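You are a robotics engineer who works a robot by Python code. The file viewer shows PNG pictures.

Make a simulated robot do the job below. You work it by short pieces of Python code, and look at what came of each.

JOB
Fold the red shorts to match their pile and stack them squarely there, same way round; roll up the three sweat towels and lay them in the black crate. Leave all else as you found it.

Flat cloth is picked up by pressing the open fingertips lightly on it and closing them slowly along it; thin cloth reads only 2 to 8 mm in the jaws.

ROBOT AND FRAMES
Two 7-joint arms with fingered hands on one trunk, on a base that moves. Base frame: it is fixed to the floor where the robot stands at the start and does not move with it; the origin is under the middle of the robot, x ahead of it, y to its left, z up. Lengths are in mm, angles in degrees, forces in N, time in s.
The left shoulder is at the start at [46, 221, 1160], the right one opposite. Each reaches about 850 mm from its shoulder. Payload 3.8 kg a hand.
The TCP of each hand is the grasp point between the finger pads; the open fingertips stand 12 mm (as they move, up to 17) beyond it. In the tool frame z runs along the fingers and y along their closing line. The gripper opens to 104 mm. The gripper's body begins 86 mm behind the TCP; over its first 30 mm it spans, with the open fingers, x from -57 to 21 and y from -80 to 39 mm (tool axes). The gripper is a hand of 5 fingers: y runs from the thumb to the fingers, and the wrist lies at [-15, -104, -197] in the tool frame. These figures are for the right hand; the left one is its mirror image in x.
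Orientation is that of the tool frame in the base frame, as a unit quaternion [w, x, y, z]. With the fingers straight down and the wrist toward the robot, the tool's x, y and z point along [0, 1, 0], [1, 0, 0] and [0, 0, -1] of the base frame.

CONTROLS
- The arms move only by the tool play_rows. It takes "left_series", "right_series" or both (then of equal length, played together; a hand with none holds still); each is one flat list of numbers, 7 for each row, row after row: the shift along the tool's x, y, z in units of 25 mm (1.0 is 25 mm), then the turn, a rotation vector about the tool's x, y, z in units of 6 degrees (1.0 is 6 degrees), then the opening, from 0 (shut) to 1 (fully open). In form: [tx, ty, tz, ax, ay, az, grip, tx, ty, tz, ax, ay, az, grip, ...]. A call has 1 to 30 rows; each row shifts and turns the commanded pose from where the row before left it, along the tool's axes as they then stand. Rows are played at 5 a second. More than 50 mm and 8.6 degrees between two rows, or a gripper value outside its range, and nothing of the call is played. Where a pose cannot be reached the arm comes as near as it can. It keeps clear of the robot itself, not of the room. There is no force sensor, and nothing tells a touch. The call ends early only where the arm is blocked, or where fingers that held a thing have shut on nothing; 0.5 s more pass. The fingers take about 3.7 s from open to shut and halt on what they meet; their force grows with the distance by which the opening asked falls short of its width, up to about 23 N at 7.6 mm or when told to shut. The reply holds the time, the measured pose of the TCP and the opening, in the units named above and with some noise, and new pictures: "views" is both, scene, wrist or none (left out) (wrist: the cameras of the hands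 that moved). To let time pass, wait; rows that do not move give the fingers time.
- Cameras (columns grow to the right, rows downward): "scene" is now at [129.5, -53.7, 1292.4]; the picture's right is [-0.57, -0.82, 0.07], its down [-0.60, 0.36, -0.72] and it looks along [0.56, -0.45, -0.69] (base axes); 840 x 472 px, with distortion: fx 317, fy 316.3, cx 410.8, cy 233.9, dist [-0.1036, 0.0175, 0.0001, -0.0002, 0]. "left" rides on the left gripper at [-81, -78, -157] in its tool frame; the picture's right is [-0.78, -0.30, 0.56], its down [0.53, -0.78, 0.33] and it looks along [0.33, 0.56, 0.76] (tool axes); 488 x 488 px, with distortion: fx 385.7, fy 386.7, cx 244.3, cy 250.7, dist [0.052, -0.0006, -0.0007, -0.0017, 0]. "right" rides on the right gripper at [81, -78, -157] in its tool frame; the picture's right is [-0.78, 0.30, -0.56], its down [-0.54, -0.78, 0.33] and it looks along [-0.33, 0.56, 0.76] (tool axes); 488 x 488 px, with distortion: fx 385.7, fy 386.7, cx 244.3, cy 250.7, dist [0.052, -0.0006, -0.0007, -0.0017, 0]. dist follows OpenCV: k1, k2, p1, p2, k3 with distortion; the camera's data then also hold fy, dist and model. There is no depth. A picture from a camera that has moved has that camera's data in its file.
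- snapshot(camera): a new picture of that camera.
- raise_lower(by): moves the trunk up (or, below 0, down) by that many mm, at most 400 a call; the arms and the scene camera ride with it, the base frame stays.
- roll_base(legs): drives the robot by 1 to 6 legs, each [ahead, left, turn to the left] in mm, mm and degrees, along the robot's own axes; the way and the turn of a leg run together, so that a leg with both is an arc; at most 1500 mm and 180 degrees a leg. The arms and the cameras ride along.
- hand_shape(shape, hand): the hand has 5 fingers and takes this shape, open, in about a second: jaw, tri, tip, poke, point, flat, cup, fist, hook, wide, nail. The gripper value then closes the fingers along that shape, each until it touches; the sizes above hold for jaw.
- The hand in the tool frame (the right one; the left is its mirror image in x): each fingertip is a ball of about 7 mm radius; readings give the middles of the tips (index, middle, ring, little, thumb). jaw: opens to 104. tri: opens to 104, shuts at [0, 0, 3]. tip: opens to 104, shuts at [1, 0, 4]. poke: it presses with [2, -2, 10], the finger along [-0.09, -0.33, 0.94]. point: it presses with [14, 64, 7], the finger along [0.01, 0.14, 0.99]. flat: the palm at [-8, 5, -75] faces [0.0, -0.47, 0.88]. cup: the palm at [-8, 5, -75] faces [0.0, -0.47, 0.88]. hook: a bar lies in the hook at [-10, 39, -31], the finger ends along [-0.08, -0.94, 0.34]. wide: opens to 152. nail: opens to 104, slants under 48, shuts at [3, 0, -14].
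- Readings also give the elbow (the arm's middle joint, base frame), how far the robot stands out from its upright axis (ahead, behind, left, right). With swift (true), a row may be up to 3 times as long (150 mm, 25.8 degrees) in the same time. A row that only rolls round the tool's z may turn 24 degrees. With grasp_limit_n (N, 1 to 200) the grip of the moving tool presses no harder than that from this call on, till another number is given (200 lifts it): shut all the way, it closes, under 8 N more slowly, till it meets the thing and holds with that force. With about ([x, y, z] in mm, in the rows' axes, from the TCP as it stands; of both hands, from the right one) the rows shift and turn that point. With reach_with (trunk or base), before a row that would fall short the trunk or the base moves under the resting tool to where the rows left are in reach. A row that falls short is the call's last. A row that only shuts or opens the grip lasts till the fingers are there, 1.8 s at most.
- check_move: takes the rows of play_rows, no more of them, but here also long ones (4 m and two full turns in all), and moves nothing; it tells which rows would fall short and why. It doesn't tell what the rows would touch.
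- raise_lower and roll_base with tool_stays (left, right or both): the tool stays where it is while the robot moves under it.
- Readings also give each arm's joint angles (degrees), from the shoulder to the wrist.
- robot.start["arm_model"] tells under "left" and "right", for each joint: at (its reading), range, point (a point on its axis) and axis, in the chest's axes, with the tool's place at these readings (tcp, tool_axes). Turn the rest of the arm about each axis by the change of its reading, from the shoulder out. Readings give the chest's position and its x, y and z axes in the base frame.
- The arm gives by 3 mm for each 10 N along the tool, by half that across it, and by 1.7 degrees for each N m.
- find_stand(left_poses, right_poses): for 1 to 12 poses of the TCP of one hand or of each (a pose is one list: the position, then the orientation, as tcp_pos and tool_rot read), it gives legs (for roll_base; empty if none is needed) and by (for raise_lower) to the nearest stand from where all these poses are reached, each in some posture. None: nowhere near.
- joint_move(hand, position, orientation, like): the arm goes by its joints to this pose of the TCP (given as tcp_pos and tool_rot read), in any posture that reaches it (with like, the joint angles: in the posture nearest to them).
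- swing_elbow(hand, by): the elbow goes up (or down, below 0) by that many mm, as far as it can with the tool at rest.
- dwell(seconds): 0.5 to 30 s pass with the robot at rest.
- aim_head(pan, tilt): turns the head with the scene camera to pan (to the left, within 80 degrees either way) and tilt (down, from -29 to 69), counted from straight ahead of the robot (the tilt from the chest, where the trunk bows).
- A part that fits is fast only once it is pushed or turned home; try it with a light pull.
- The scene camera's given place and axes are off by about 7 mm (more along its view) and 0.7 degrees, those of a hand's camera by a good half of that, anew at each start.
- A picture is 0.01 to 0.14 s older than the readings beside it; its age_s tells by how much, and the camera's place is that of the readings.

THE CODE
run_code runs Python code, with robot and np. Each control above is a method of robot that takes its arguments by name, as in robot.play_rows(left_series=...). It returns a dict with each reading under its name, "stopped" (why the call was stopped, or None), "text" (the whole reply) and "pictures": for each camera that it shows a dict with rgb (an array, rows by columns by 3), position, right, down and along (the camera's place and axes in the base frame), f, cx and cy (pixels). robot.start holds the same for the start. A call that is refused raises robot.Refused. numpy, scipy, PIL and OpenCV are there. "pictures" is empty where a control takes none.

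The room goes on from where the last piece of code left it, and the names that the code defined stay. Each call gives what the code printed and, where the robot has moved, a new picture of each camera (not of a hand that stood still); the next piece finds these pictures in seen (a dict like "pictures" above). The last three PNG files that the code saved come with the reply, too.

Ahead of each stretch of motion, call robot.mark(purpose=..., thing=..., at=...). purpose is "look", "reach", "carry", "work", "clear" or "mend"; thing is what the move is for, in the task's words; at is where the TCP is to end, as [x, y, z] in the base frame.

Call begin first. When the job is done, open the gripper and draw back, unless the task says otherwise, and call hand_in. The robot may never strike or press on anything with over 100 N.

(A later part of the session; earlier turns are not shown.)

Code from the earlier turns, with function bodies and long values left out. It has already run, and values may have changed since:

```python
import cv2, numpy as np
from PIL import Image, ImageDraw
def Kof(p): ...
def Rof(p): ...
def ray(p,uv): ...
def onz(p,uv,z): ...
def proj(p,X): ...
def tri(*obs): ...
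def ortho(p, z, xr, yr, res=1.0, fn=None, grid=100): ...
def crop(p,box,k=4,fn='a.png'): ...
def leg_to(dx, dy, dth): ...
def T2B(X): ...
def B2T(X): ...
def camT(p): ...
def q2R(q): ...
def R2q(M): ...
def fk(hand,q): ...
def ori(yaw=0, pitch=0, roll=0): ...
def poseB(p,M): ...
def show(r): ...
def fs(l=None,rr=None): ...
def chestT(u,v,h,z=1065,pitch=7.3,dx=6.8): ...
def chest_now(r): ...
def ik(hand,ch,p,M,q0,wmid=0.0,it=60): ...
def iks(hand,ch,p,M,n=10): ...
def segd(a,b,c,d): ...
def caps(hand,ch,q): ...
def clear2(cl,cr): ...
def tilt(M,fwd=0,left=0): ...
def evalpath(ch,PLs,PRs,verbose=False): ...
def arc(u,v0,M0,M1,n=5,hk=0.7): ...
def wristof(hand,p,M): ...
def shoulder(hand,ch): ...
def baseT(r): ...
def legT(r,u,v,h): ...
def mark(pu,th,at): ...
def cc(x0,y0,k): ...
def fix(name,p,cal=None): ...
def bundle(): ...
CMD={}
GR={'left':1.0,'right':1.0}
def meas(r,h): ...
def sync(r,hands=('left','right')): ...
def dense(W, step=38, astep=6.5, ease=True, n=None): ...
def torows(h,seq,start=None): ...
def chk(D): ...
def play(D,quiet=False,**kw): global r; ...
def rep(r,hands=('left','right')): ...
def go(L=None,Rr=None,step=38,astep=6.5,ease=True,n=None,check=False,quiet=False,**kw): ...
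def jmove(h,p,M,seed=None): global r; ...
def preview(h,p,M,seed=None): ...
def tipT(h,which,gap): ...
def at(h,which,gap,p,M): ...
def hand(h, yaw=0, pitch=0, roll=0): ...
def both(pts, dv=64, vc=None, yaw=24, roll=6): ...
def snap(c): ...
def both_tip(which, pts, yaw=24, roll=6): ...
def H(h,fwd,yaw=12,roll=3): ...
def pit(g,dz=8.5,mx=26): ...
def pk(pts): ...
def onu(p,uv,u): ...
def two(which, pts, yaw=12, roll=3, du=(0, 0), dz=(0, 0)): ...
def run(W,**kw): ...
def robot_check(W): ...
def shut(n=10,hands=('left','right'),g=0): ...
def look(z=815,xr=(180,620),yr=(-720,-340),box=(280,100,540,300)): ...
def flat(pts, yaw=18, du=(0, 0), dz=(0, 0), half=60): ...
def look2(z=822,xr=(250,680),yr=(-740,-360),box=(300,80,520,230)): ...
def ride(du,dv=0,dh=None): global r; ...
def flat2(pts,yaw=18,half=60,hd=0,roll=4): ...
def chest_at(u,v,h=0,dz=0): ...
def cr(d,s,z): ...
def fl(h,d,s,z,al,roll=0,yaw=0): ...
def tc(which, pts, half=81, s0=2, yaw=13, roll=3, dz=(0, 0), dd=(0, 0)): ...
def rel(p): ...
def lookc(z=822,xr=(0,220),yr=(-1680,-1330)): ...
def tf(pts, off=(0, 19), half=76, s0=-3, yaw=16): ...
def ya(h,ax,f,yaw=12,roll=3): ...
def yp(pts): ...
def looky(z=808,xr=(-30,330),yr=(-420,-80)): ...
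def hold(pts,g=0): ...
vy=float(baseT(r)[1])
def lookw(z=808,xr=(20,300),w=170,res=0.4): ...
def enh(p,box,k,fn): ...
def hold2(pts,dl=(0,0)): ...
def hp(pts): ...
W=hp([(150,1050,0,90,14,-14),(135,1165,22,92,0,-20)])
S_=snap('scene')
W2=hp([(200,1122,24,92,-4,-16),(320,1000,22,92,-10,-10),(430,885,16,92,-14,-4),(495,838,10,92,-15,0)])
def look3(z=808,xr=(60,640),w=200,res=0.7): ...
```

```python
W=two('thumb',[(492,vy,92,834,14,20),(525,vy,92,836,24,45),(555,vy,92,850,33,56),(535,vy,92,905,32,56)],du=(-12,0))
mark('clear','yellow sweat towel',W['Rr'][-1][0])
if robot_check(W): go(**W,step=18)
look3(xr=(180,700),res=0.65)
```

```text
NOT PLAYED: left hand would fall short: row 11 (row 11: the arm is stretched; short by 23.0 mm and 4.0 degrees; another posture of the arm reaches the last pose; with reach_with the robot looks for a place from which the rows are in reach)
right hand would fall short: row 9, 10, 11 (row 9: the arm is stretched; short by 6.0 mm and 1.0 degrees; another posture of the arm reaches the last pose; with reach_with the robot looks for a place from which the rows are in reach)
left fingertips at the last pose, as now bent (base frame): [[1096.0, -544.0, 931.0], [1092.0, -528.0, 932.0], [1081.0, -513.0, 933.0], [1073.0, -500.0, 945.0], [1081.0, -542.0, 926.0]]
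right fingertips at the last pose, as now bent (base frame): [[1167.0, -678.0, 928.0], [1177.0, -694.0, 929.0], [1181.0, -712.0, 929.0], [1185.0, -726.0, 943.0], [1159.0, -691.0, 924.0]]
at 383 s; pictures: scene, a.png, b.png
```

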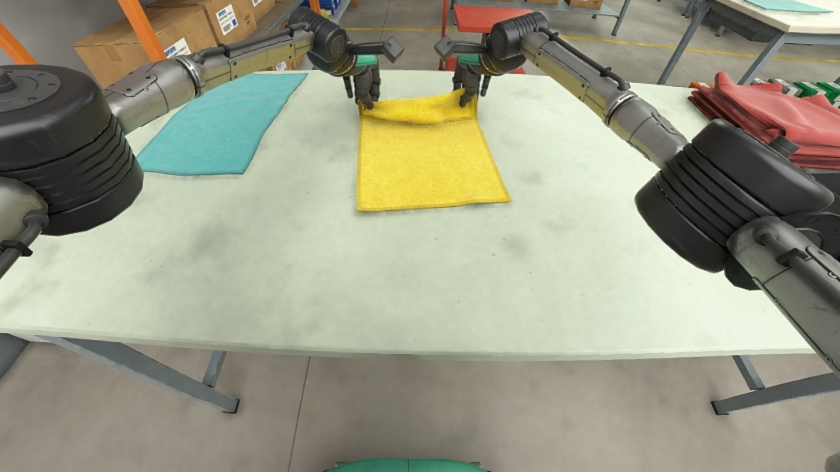

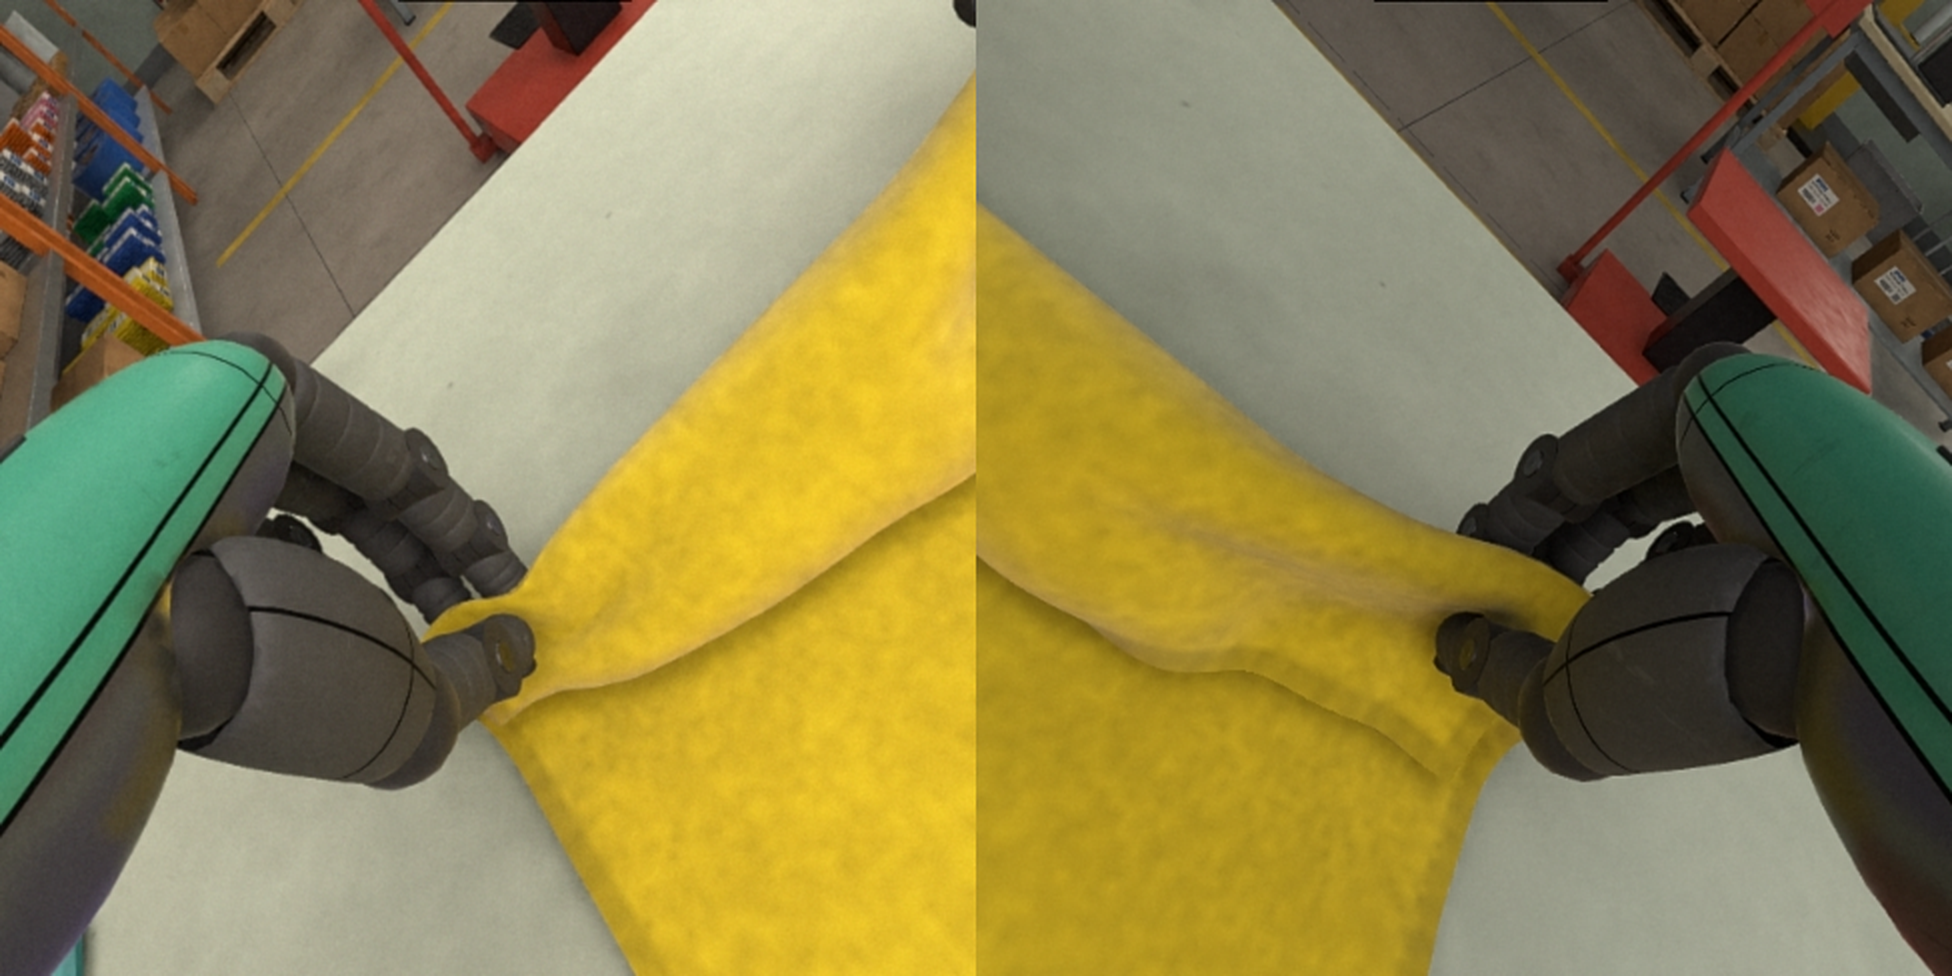

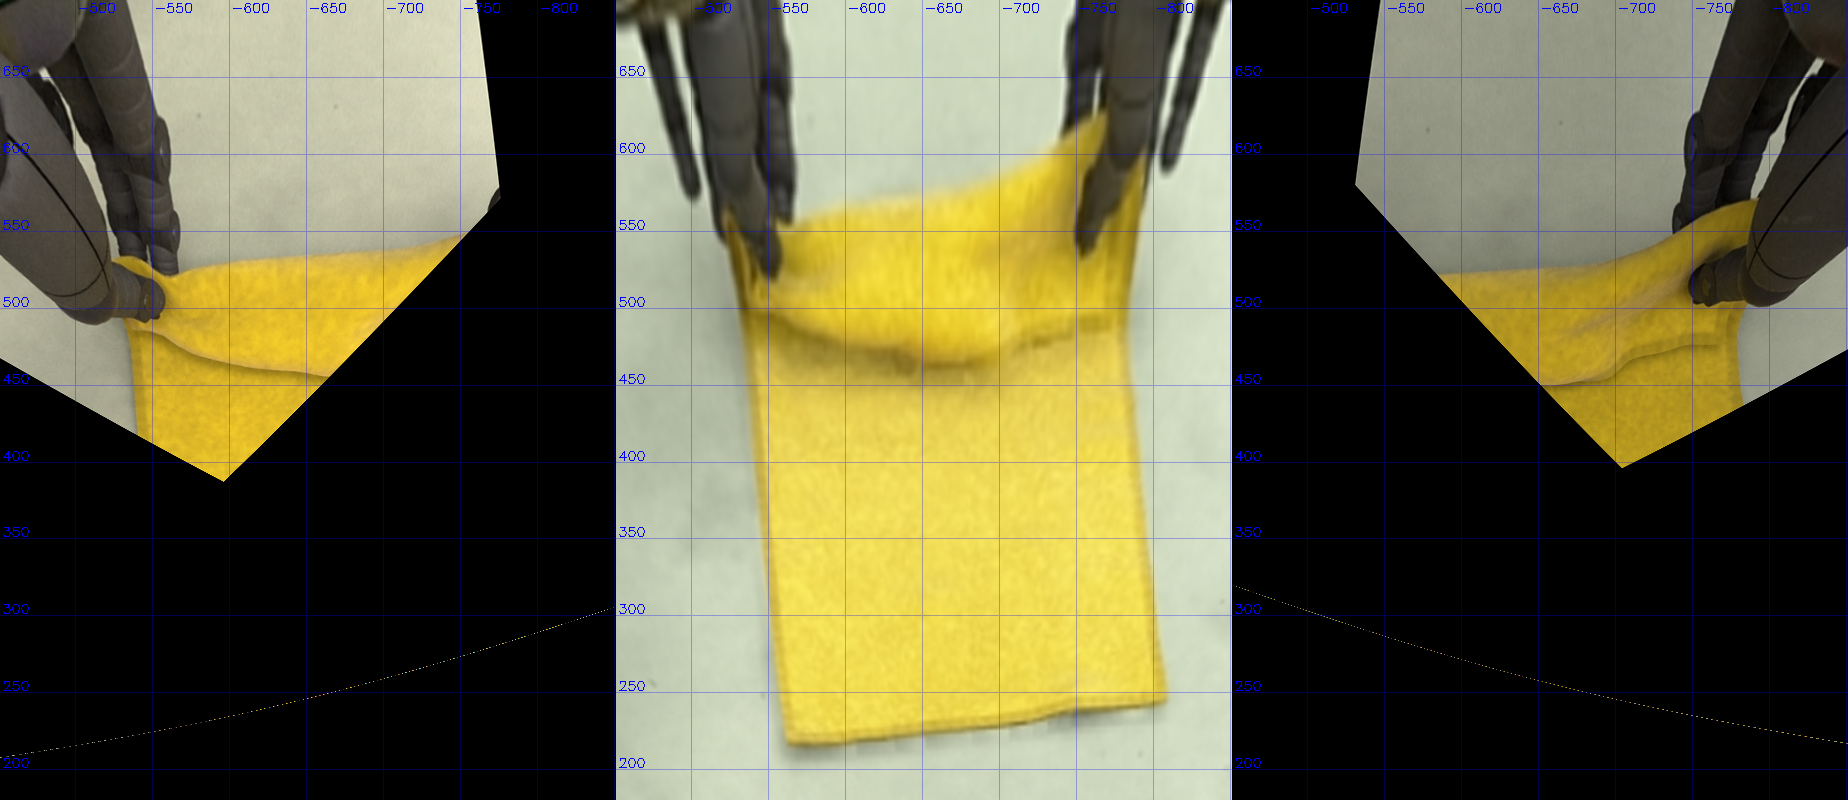

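```python
W=two('thumb',[(492,vy,92,832,20,18),(520,vy,92,832,34,40),(545,vy,92,846,46,50),(520,vy,92,905,42,50)],du=(-8,0))
mark('clear','yellow sweat towel',W['Rr'][-1][0])
if robot_check(W): go(**W,step=18)
look3(xr=(180,700),res=0.65)
```

```text
left [ 532.  -565.3  931.8] dev [-1.2  0.3  3.5] ang 0.3 gap 46.4 q [106, 19, -99, 55, 19, -25, 75] elb [  43. -357. 1048.] tips [[-6.5, 30.8, 4.3], [11.1, 32.2, 4.7], [1.2, -32.2, 2.8]]
right [ 540.9 -736.7  929.2] dev [-0.3 -0.1  0.9] ang 0.2 gap 48.2 q [92, 18, -70, 52, 18, -27, 48] elb [  43. -931.  992.] tips [[6.6, 32.3, 3.8], [-10.6, 32.4, 4.2], [-1.3, -32.3, 3.6]]
t 386.9 chest z 1057.7
at 387 s; pictures: scene, right, left, a.png, b.png
```

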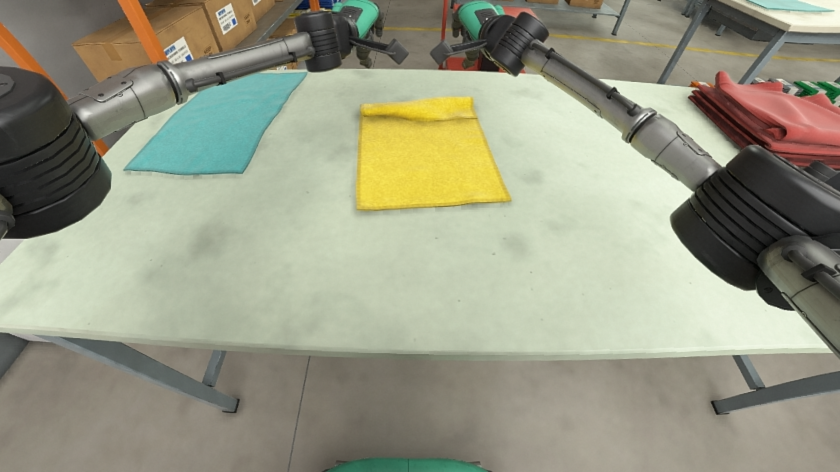

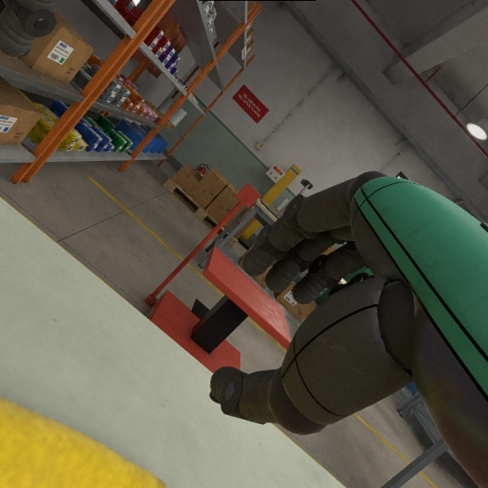

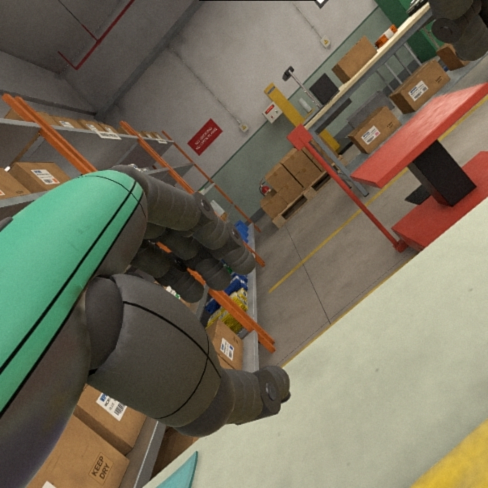

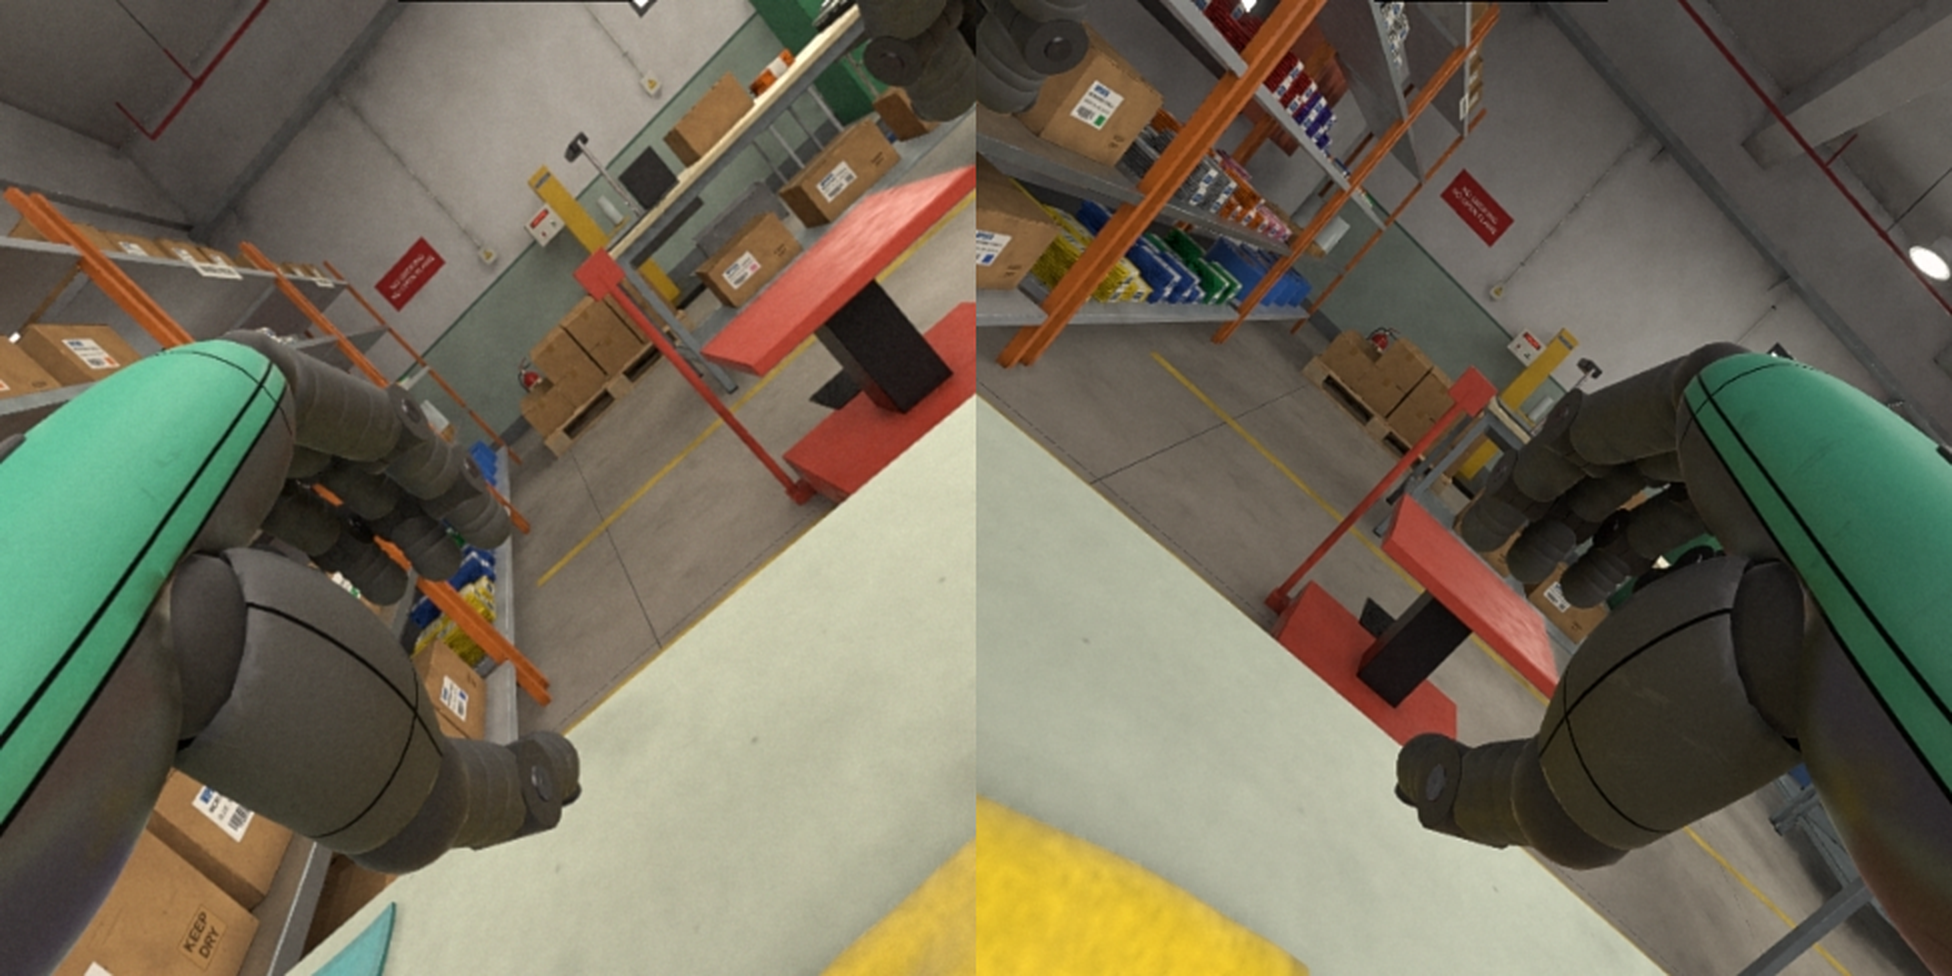

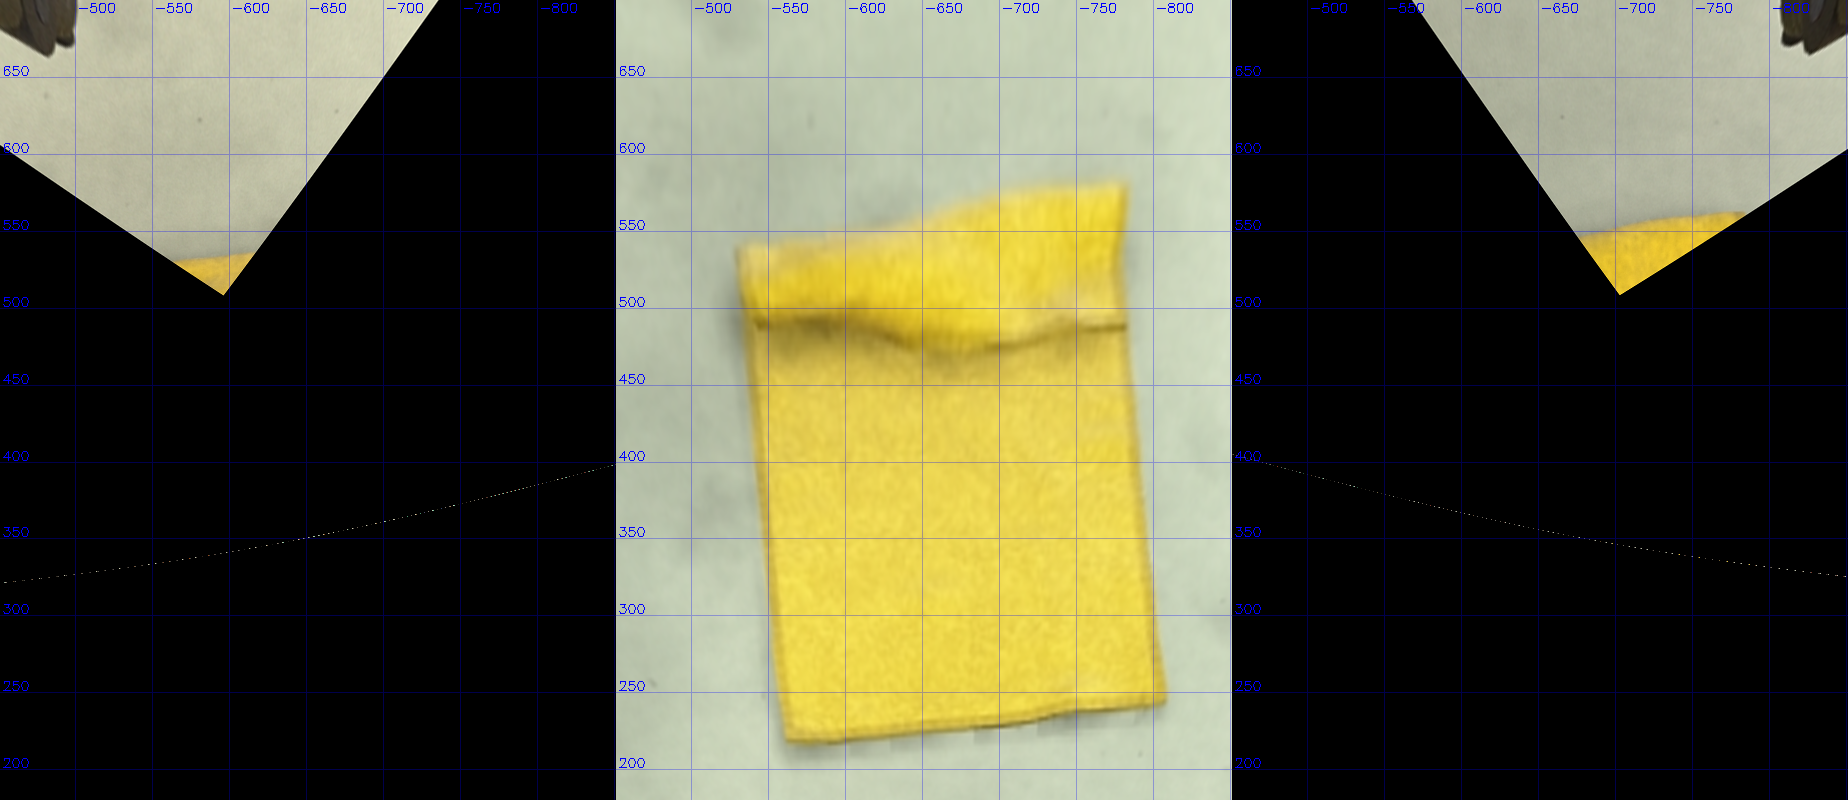

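```python
r=robot.hand_shape(shape='flat',hand='left'); r=robot.hand_shape(shape='flat',hand='right'); GR['left']=GR['right']=1.0
HD=6
def fp(u,z,vc=None,f=29):
    vc=-657+(u-610)*np.tan(np.radians(HD)) if vc is None else vc
    d=60*np.tan(np.radians(HD)); return (u-d,u+d,vc,z,f)
mark('reach','yellow sweat towel',[520,-657,760])
ride(45,0,0)
A=flat2([fp(622,880),fp(620,826)],hd=HD); B=flat2([fp(560,828),fp(500,831.5)],hd=HD)
if robot_check(dict(L=A['L']+B['L'],Rr=A['Rr']+B['Rr'])):
    go(**A,step=28); mark('work','yellow sweat towel',B['Rr'][-1][0]); go(**B,step=16)
def look4(xr=(180,620),box=(320,70,540,230)):
    S_=snap('scene'); Lp=snap('left'); Rp=snap('right'); crop(S_,box,6,'c.png')
    Image.fromarray(np.hstack([Lp['rgb'],Rp['rgb']])).resize((1952,976),Image.LANCZOS).save('a.png')
    Image.fromarray(np.hstack([ortho(fix(n,p),812,xr,(vy-200,vy+180),0.62,None,50) for n,p in (('left',Lp),('scene',S_),('right',Rp))])).save('b.png')
look4()
```

```text
base [-278.8 -646.8    0.2] None
left [ 528.5 -593.8  758.7] dev [ 0.   0.1 -0.7] ang 0.1 gap 0.0 q [91, 18, -97, 54, 18, -23, 80] elb [  82. -366.  975.] tips [[-11.8, 96.3, -23.9], [10.1, 105.9, -18.5], [-40.0, 55.6, -46.6]]
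right [ 544.1 -735.5  759.8] dev [0.7 0.2 0.4] ang 0.2 gap 96.1 q [86, 18, -82, 40, 88, -12, -8] elb [  77. -930.  957.] tips [[12.1, 95.8, -23.7], [-10.2, 106.1, -19.7], [41.3, 55.9, -47.0]]
t 393.4 chest z 1058.1
left [ 408.9 -606.5  764.8] dev [ 0.4 -0.  -0.1] ang 0.2 gap 0.0 q [88, 35, -95, 93, 5, -45, 90] elb [  48. -283.  970.] tips [[-11.8, 96.3, -23.9], [10.1, 105.9, -18.5], [-40.0, 55.6, -46.6]]
right [ 424.4 -748.2  765.6] dev [0.9 0.1 0.7] ang 0.3 gap 96.1 q [68, 41, -65, 88, 29, -27, 42] elb [    1. -1042.   914.] tips [[12.1, 95.8, -23.7], [-10.2, 106.1, -19.7], [41.3, 55.9, -47.0]]
t 395.8 chest z 1058.1
at 396 s; pictures: scene, right, left, c.png, a.png, b.png
```

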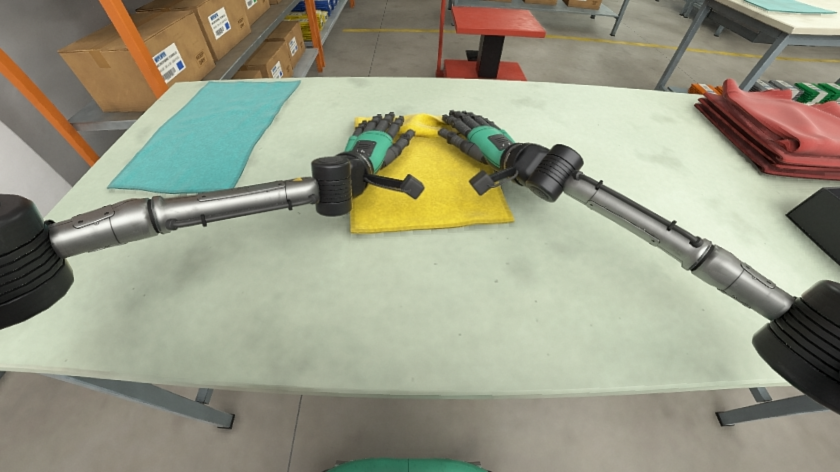

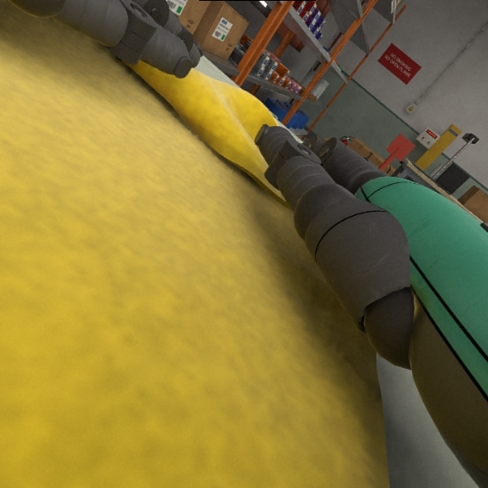

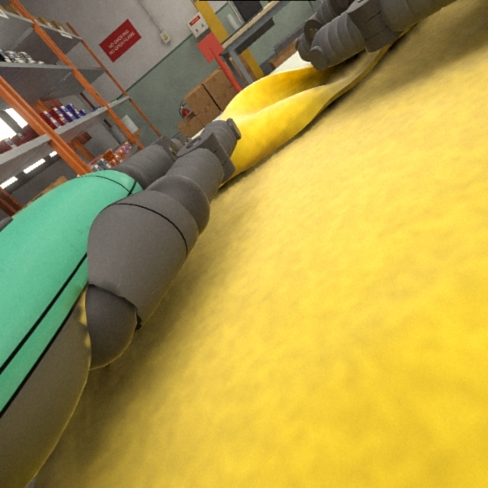

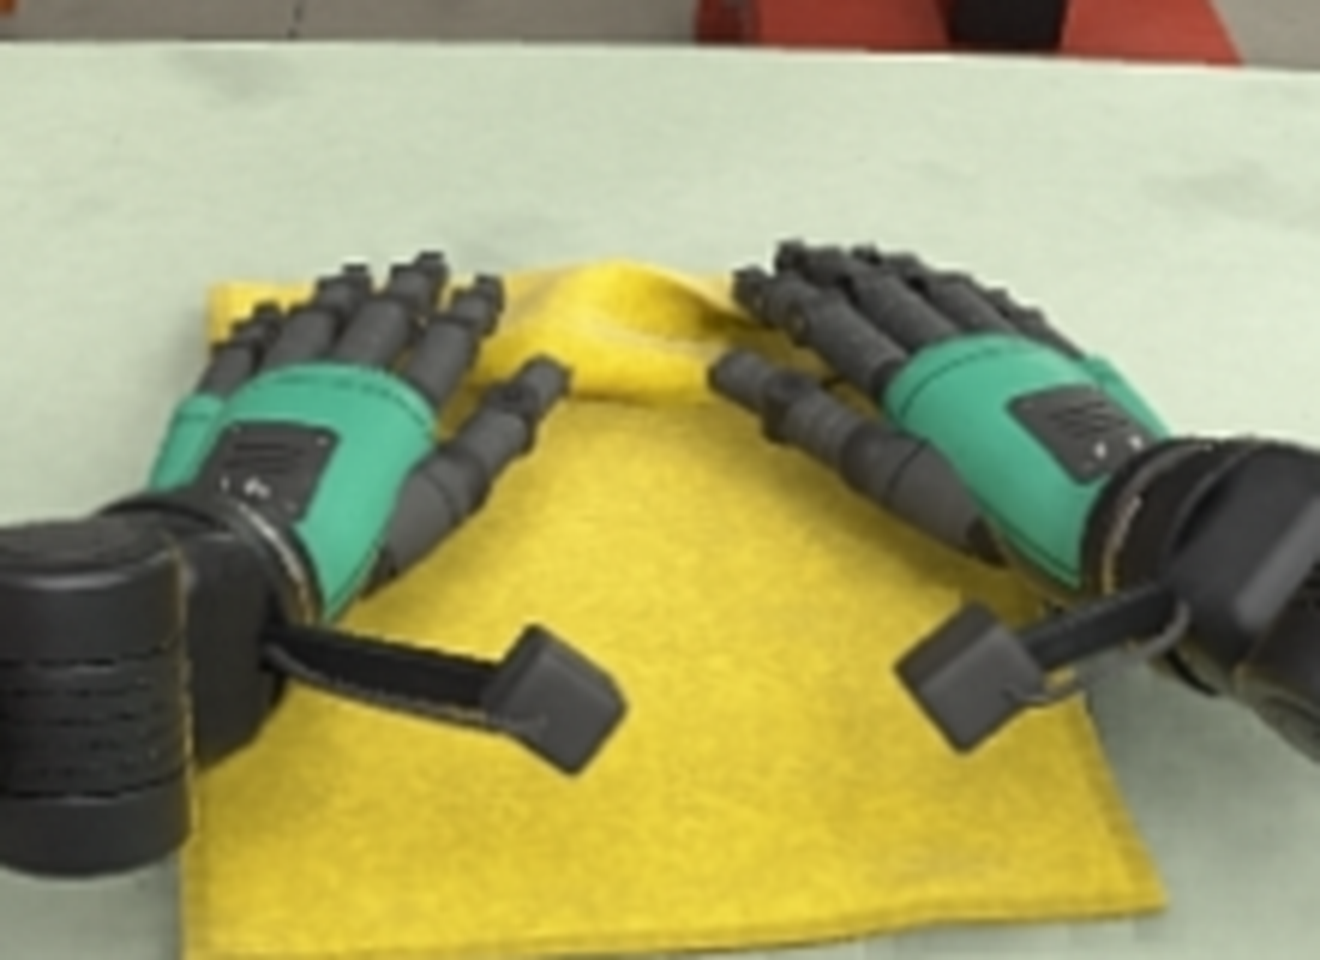

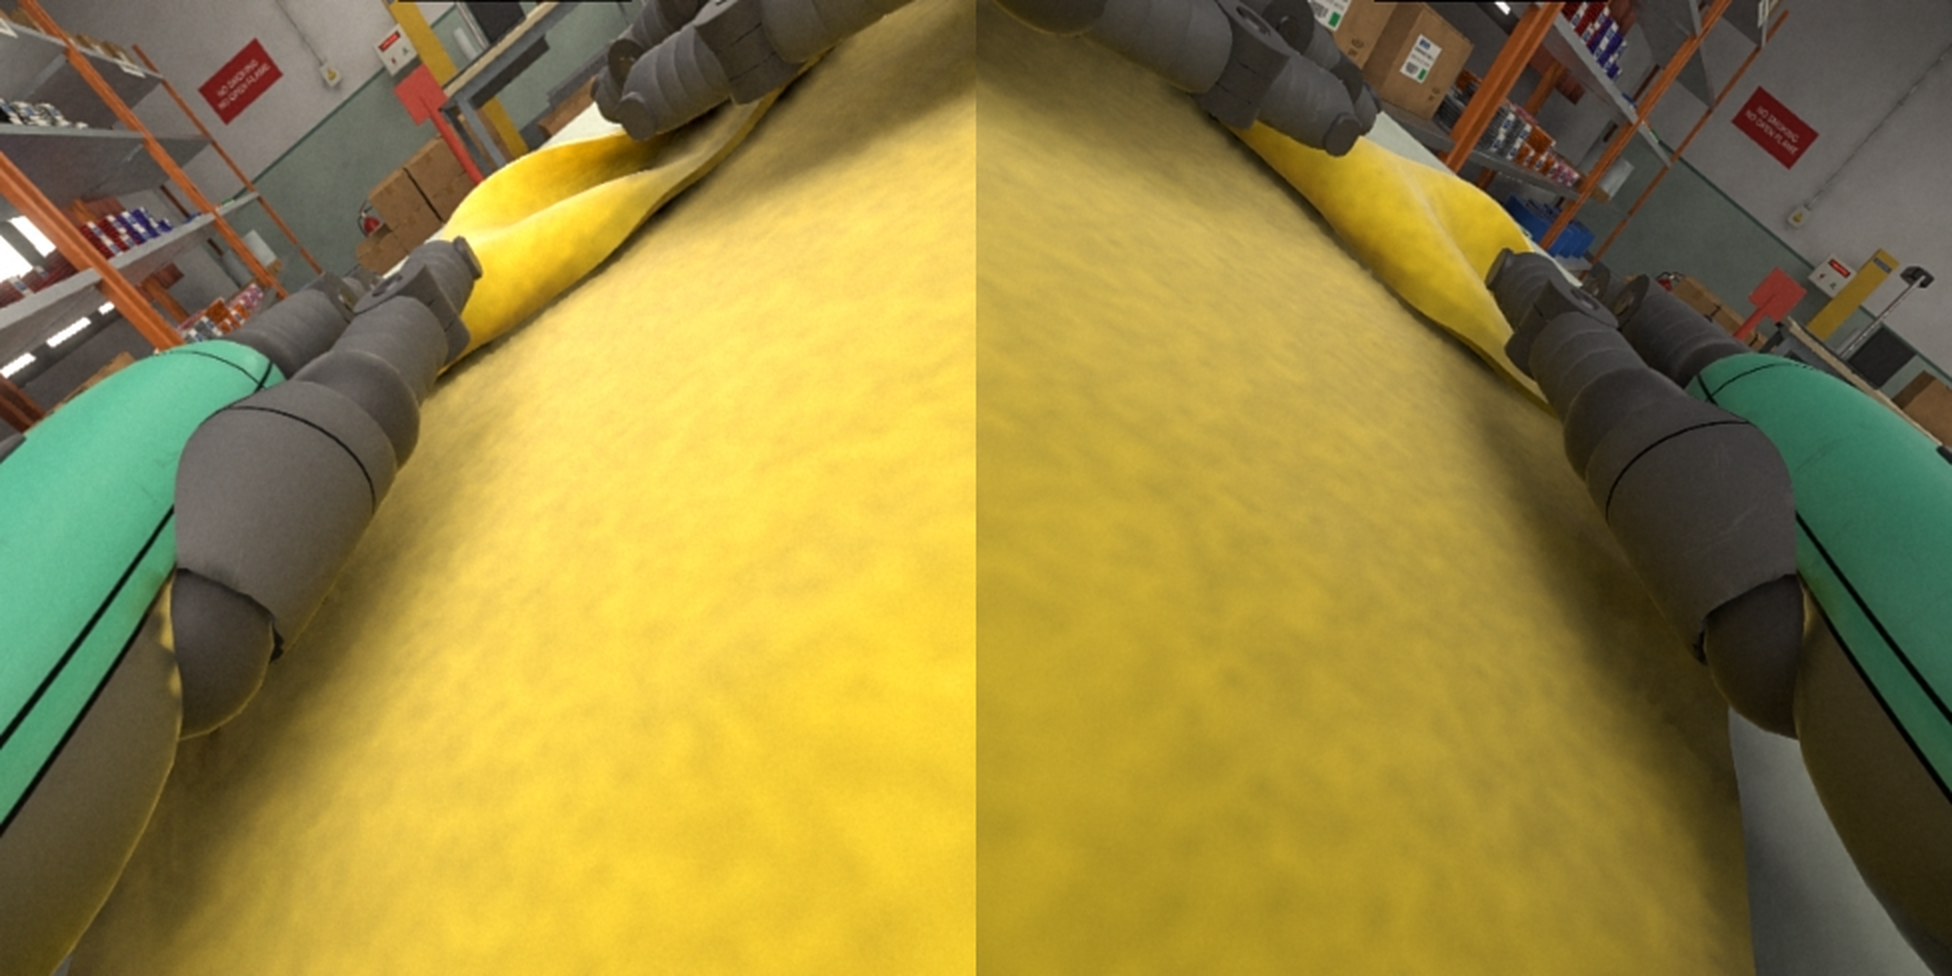

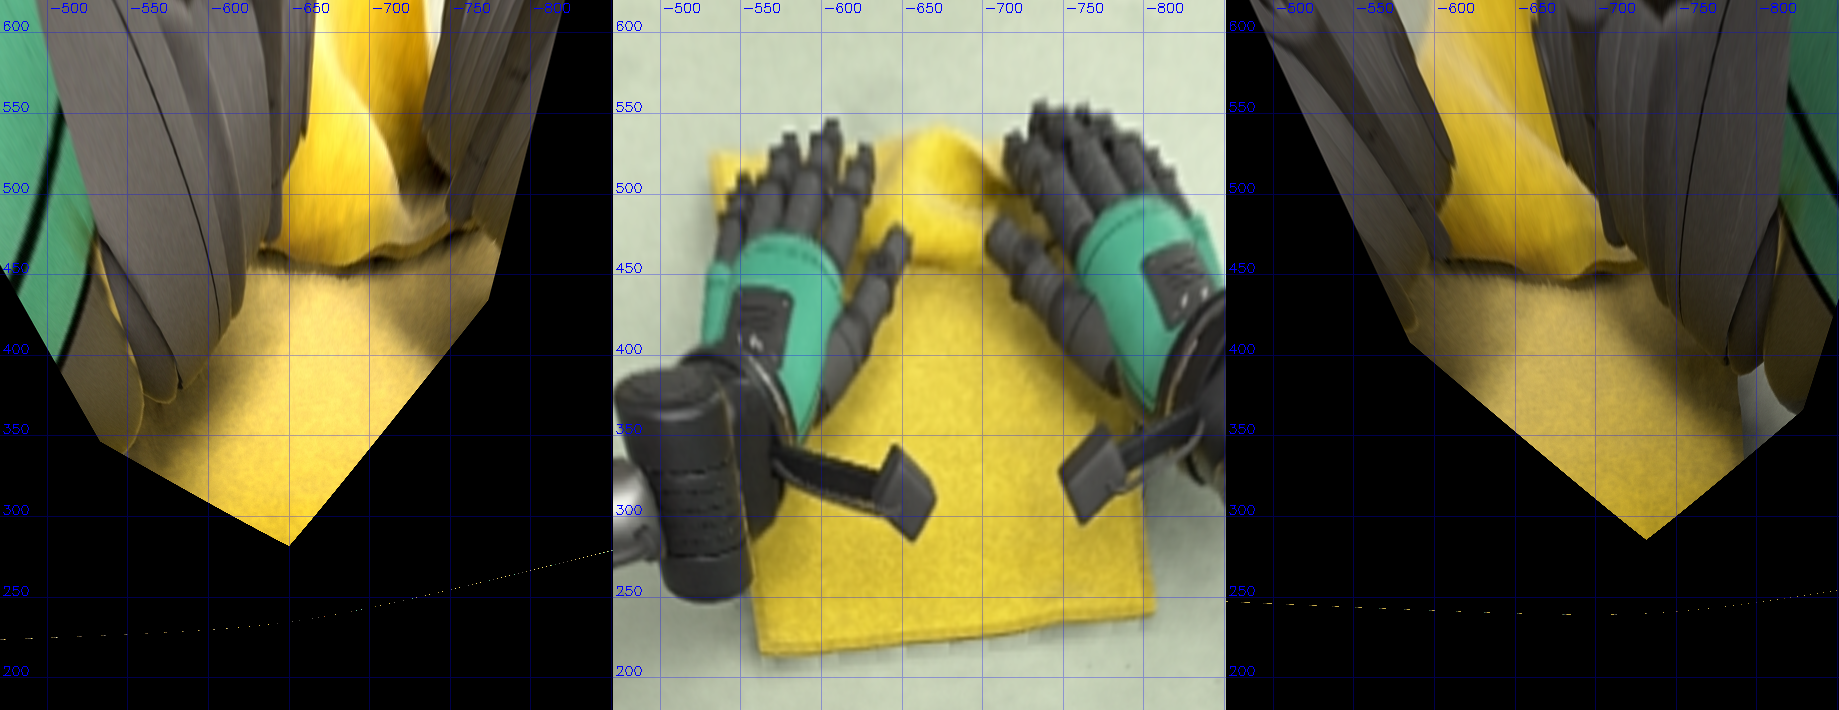

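```python
def handover(h,u,z,zup=None,vc=None):
    k='L' if h=='left' else 'Rr'
    p0,M0=CMD[h]; w=flat2([fp(u,z,vc)],hd=HD)[k][0]; up=np.array([0,0,1.])
    top=max(p0[2],w[0][2])+(zup or 30)
    a=p0.copy(); a[2]=top-8; a[:2]+=0.06*(w[0]-p0)[:2]
    m=(p0+w[0])/2; m[2]=top
    b=w[0].copy(); b[2]=top-10; b[:2]-=0.04*(w[0]-p0)[:2]
    return run({k:[(a,M0,104),(m,w[1],104),(b,w[1],104),w]})
mark('work','yellow sweat towel',flat2([fp(595,822.5)],hd=HD)['Rr'][0][0])
handover('left',592,822.5); handover('right',598,822.5)
B=flat2([fp(525,824)],hd=HD)
if robot_check(B): go(**B,step=14)
look4()
```

```text
left [ 500.7 -597.3  755.1] dev [ 0.1 -0.5 -0.8] ang 0.2 gap 0.0 q [90, 23, -95, 65, 12, -29, 84] elb [  75. -340.  971.] tips [[-11.8, 96.3, -23.9], [10.1, 105.9, -18.5], [-40.0, 55.6, -46.6]]
t 397.3 chest z 1057.7
right [ 521.9 -737.7  757. ] dev [0.4 0.3 1.1] ang 0.4 gap 96.1 q [84, 24, -80, 53, 65, -13, 15] elb [  66. -962.  951.] tips [[12.1, 95.8, -23.7], [-10.2, 106.1, -19.7], [41.3, 55.9, -47.0]]
t 399.0 chest z 1057.3
left [ 433.5 -603.6  757. ] dev [-0.   0.3 -0.4] ang 0.1 gap 0.0 q [88, 32, -94, 86, 6, -41, 89] elb [  54. -297.  967.] tips [[-11.8, 96.3, -23.9], [10.1, 105.9, -18.5], [-40.0, 55.6, -46.6]]
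right [ 449.3 -745.6  758. ] dev [0.9 0.  0.6] ang 0.3 gap 96.1 q [70, 37, -66, 80, 34, -24, 37] elb [   15. -1025.   915.] tips [[12.1, 95.8, -23.7], [-10.2, 106.1, -19.7], [41.3, 55.9, -47.0]]
t 401.0 chest z 1057.8
at 401 s; pictures: scene, right, left, c.png, a.png, b.png
```

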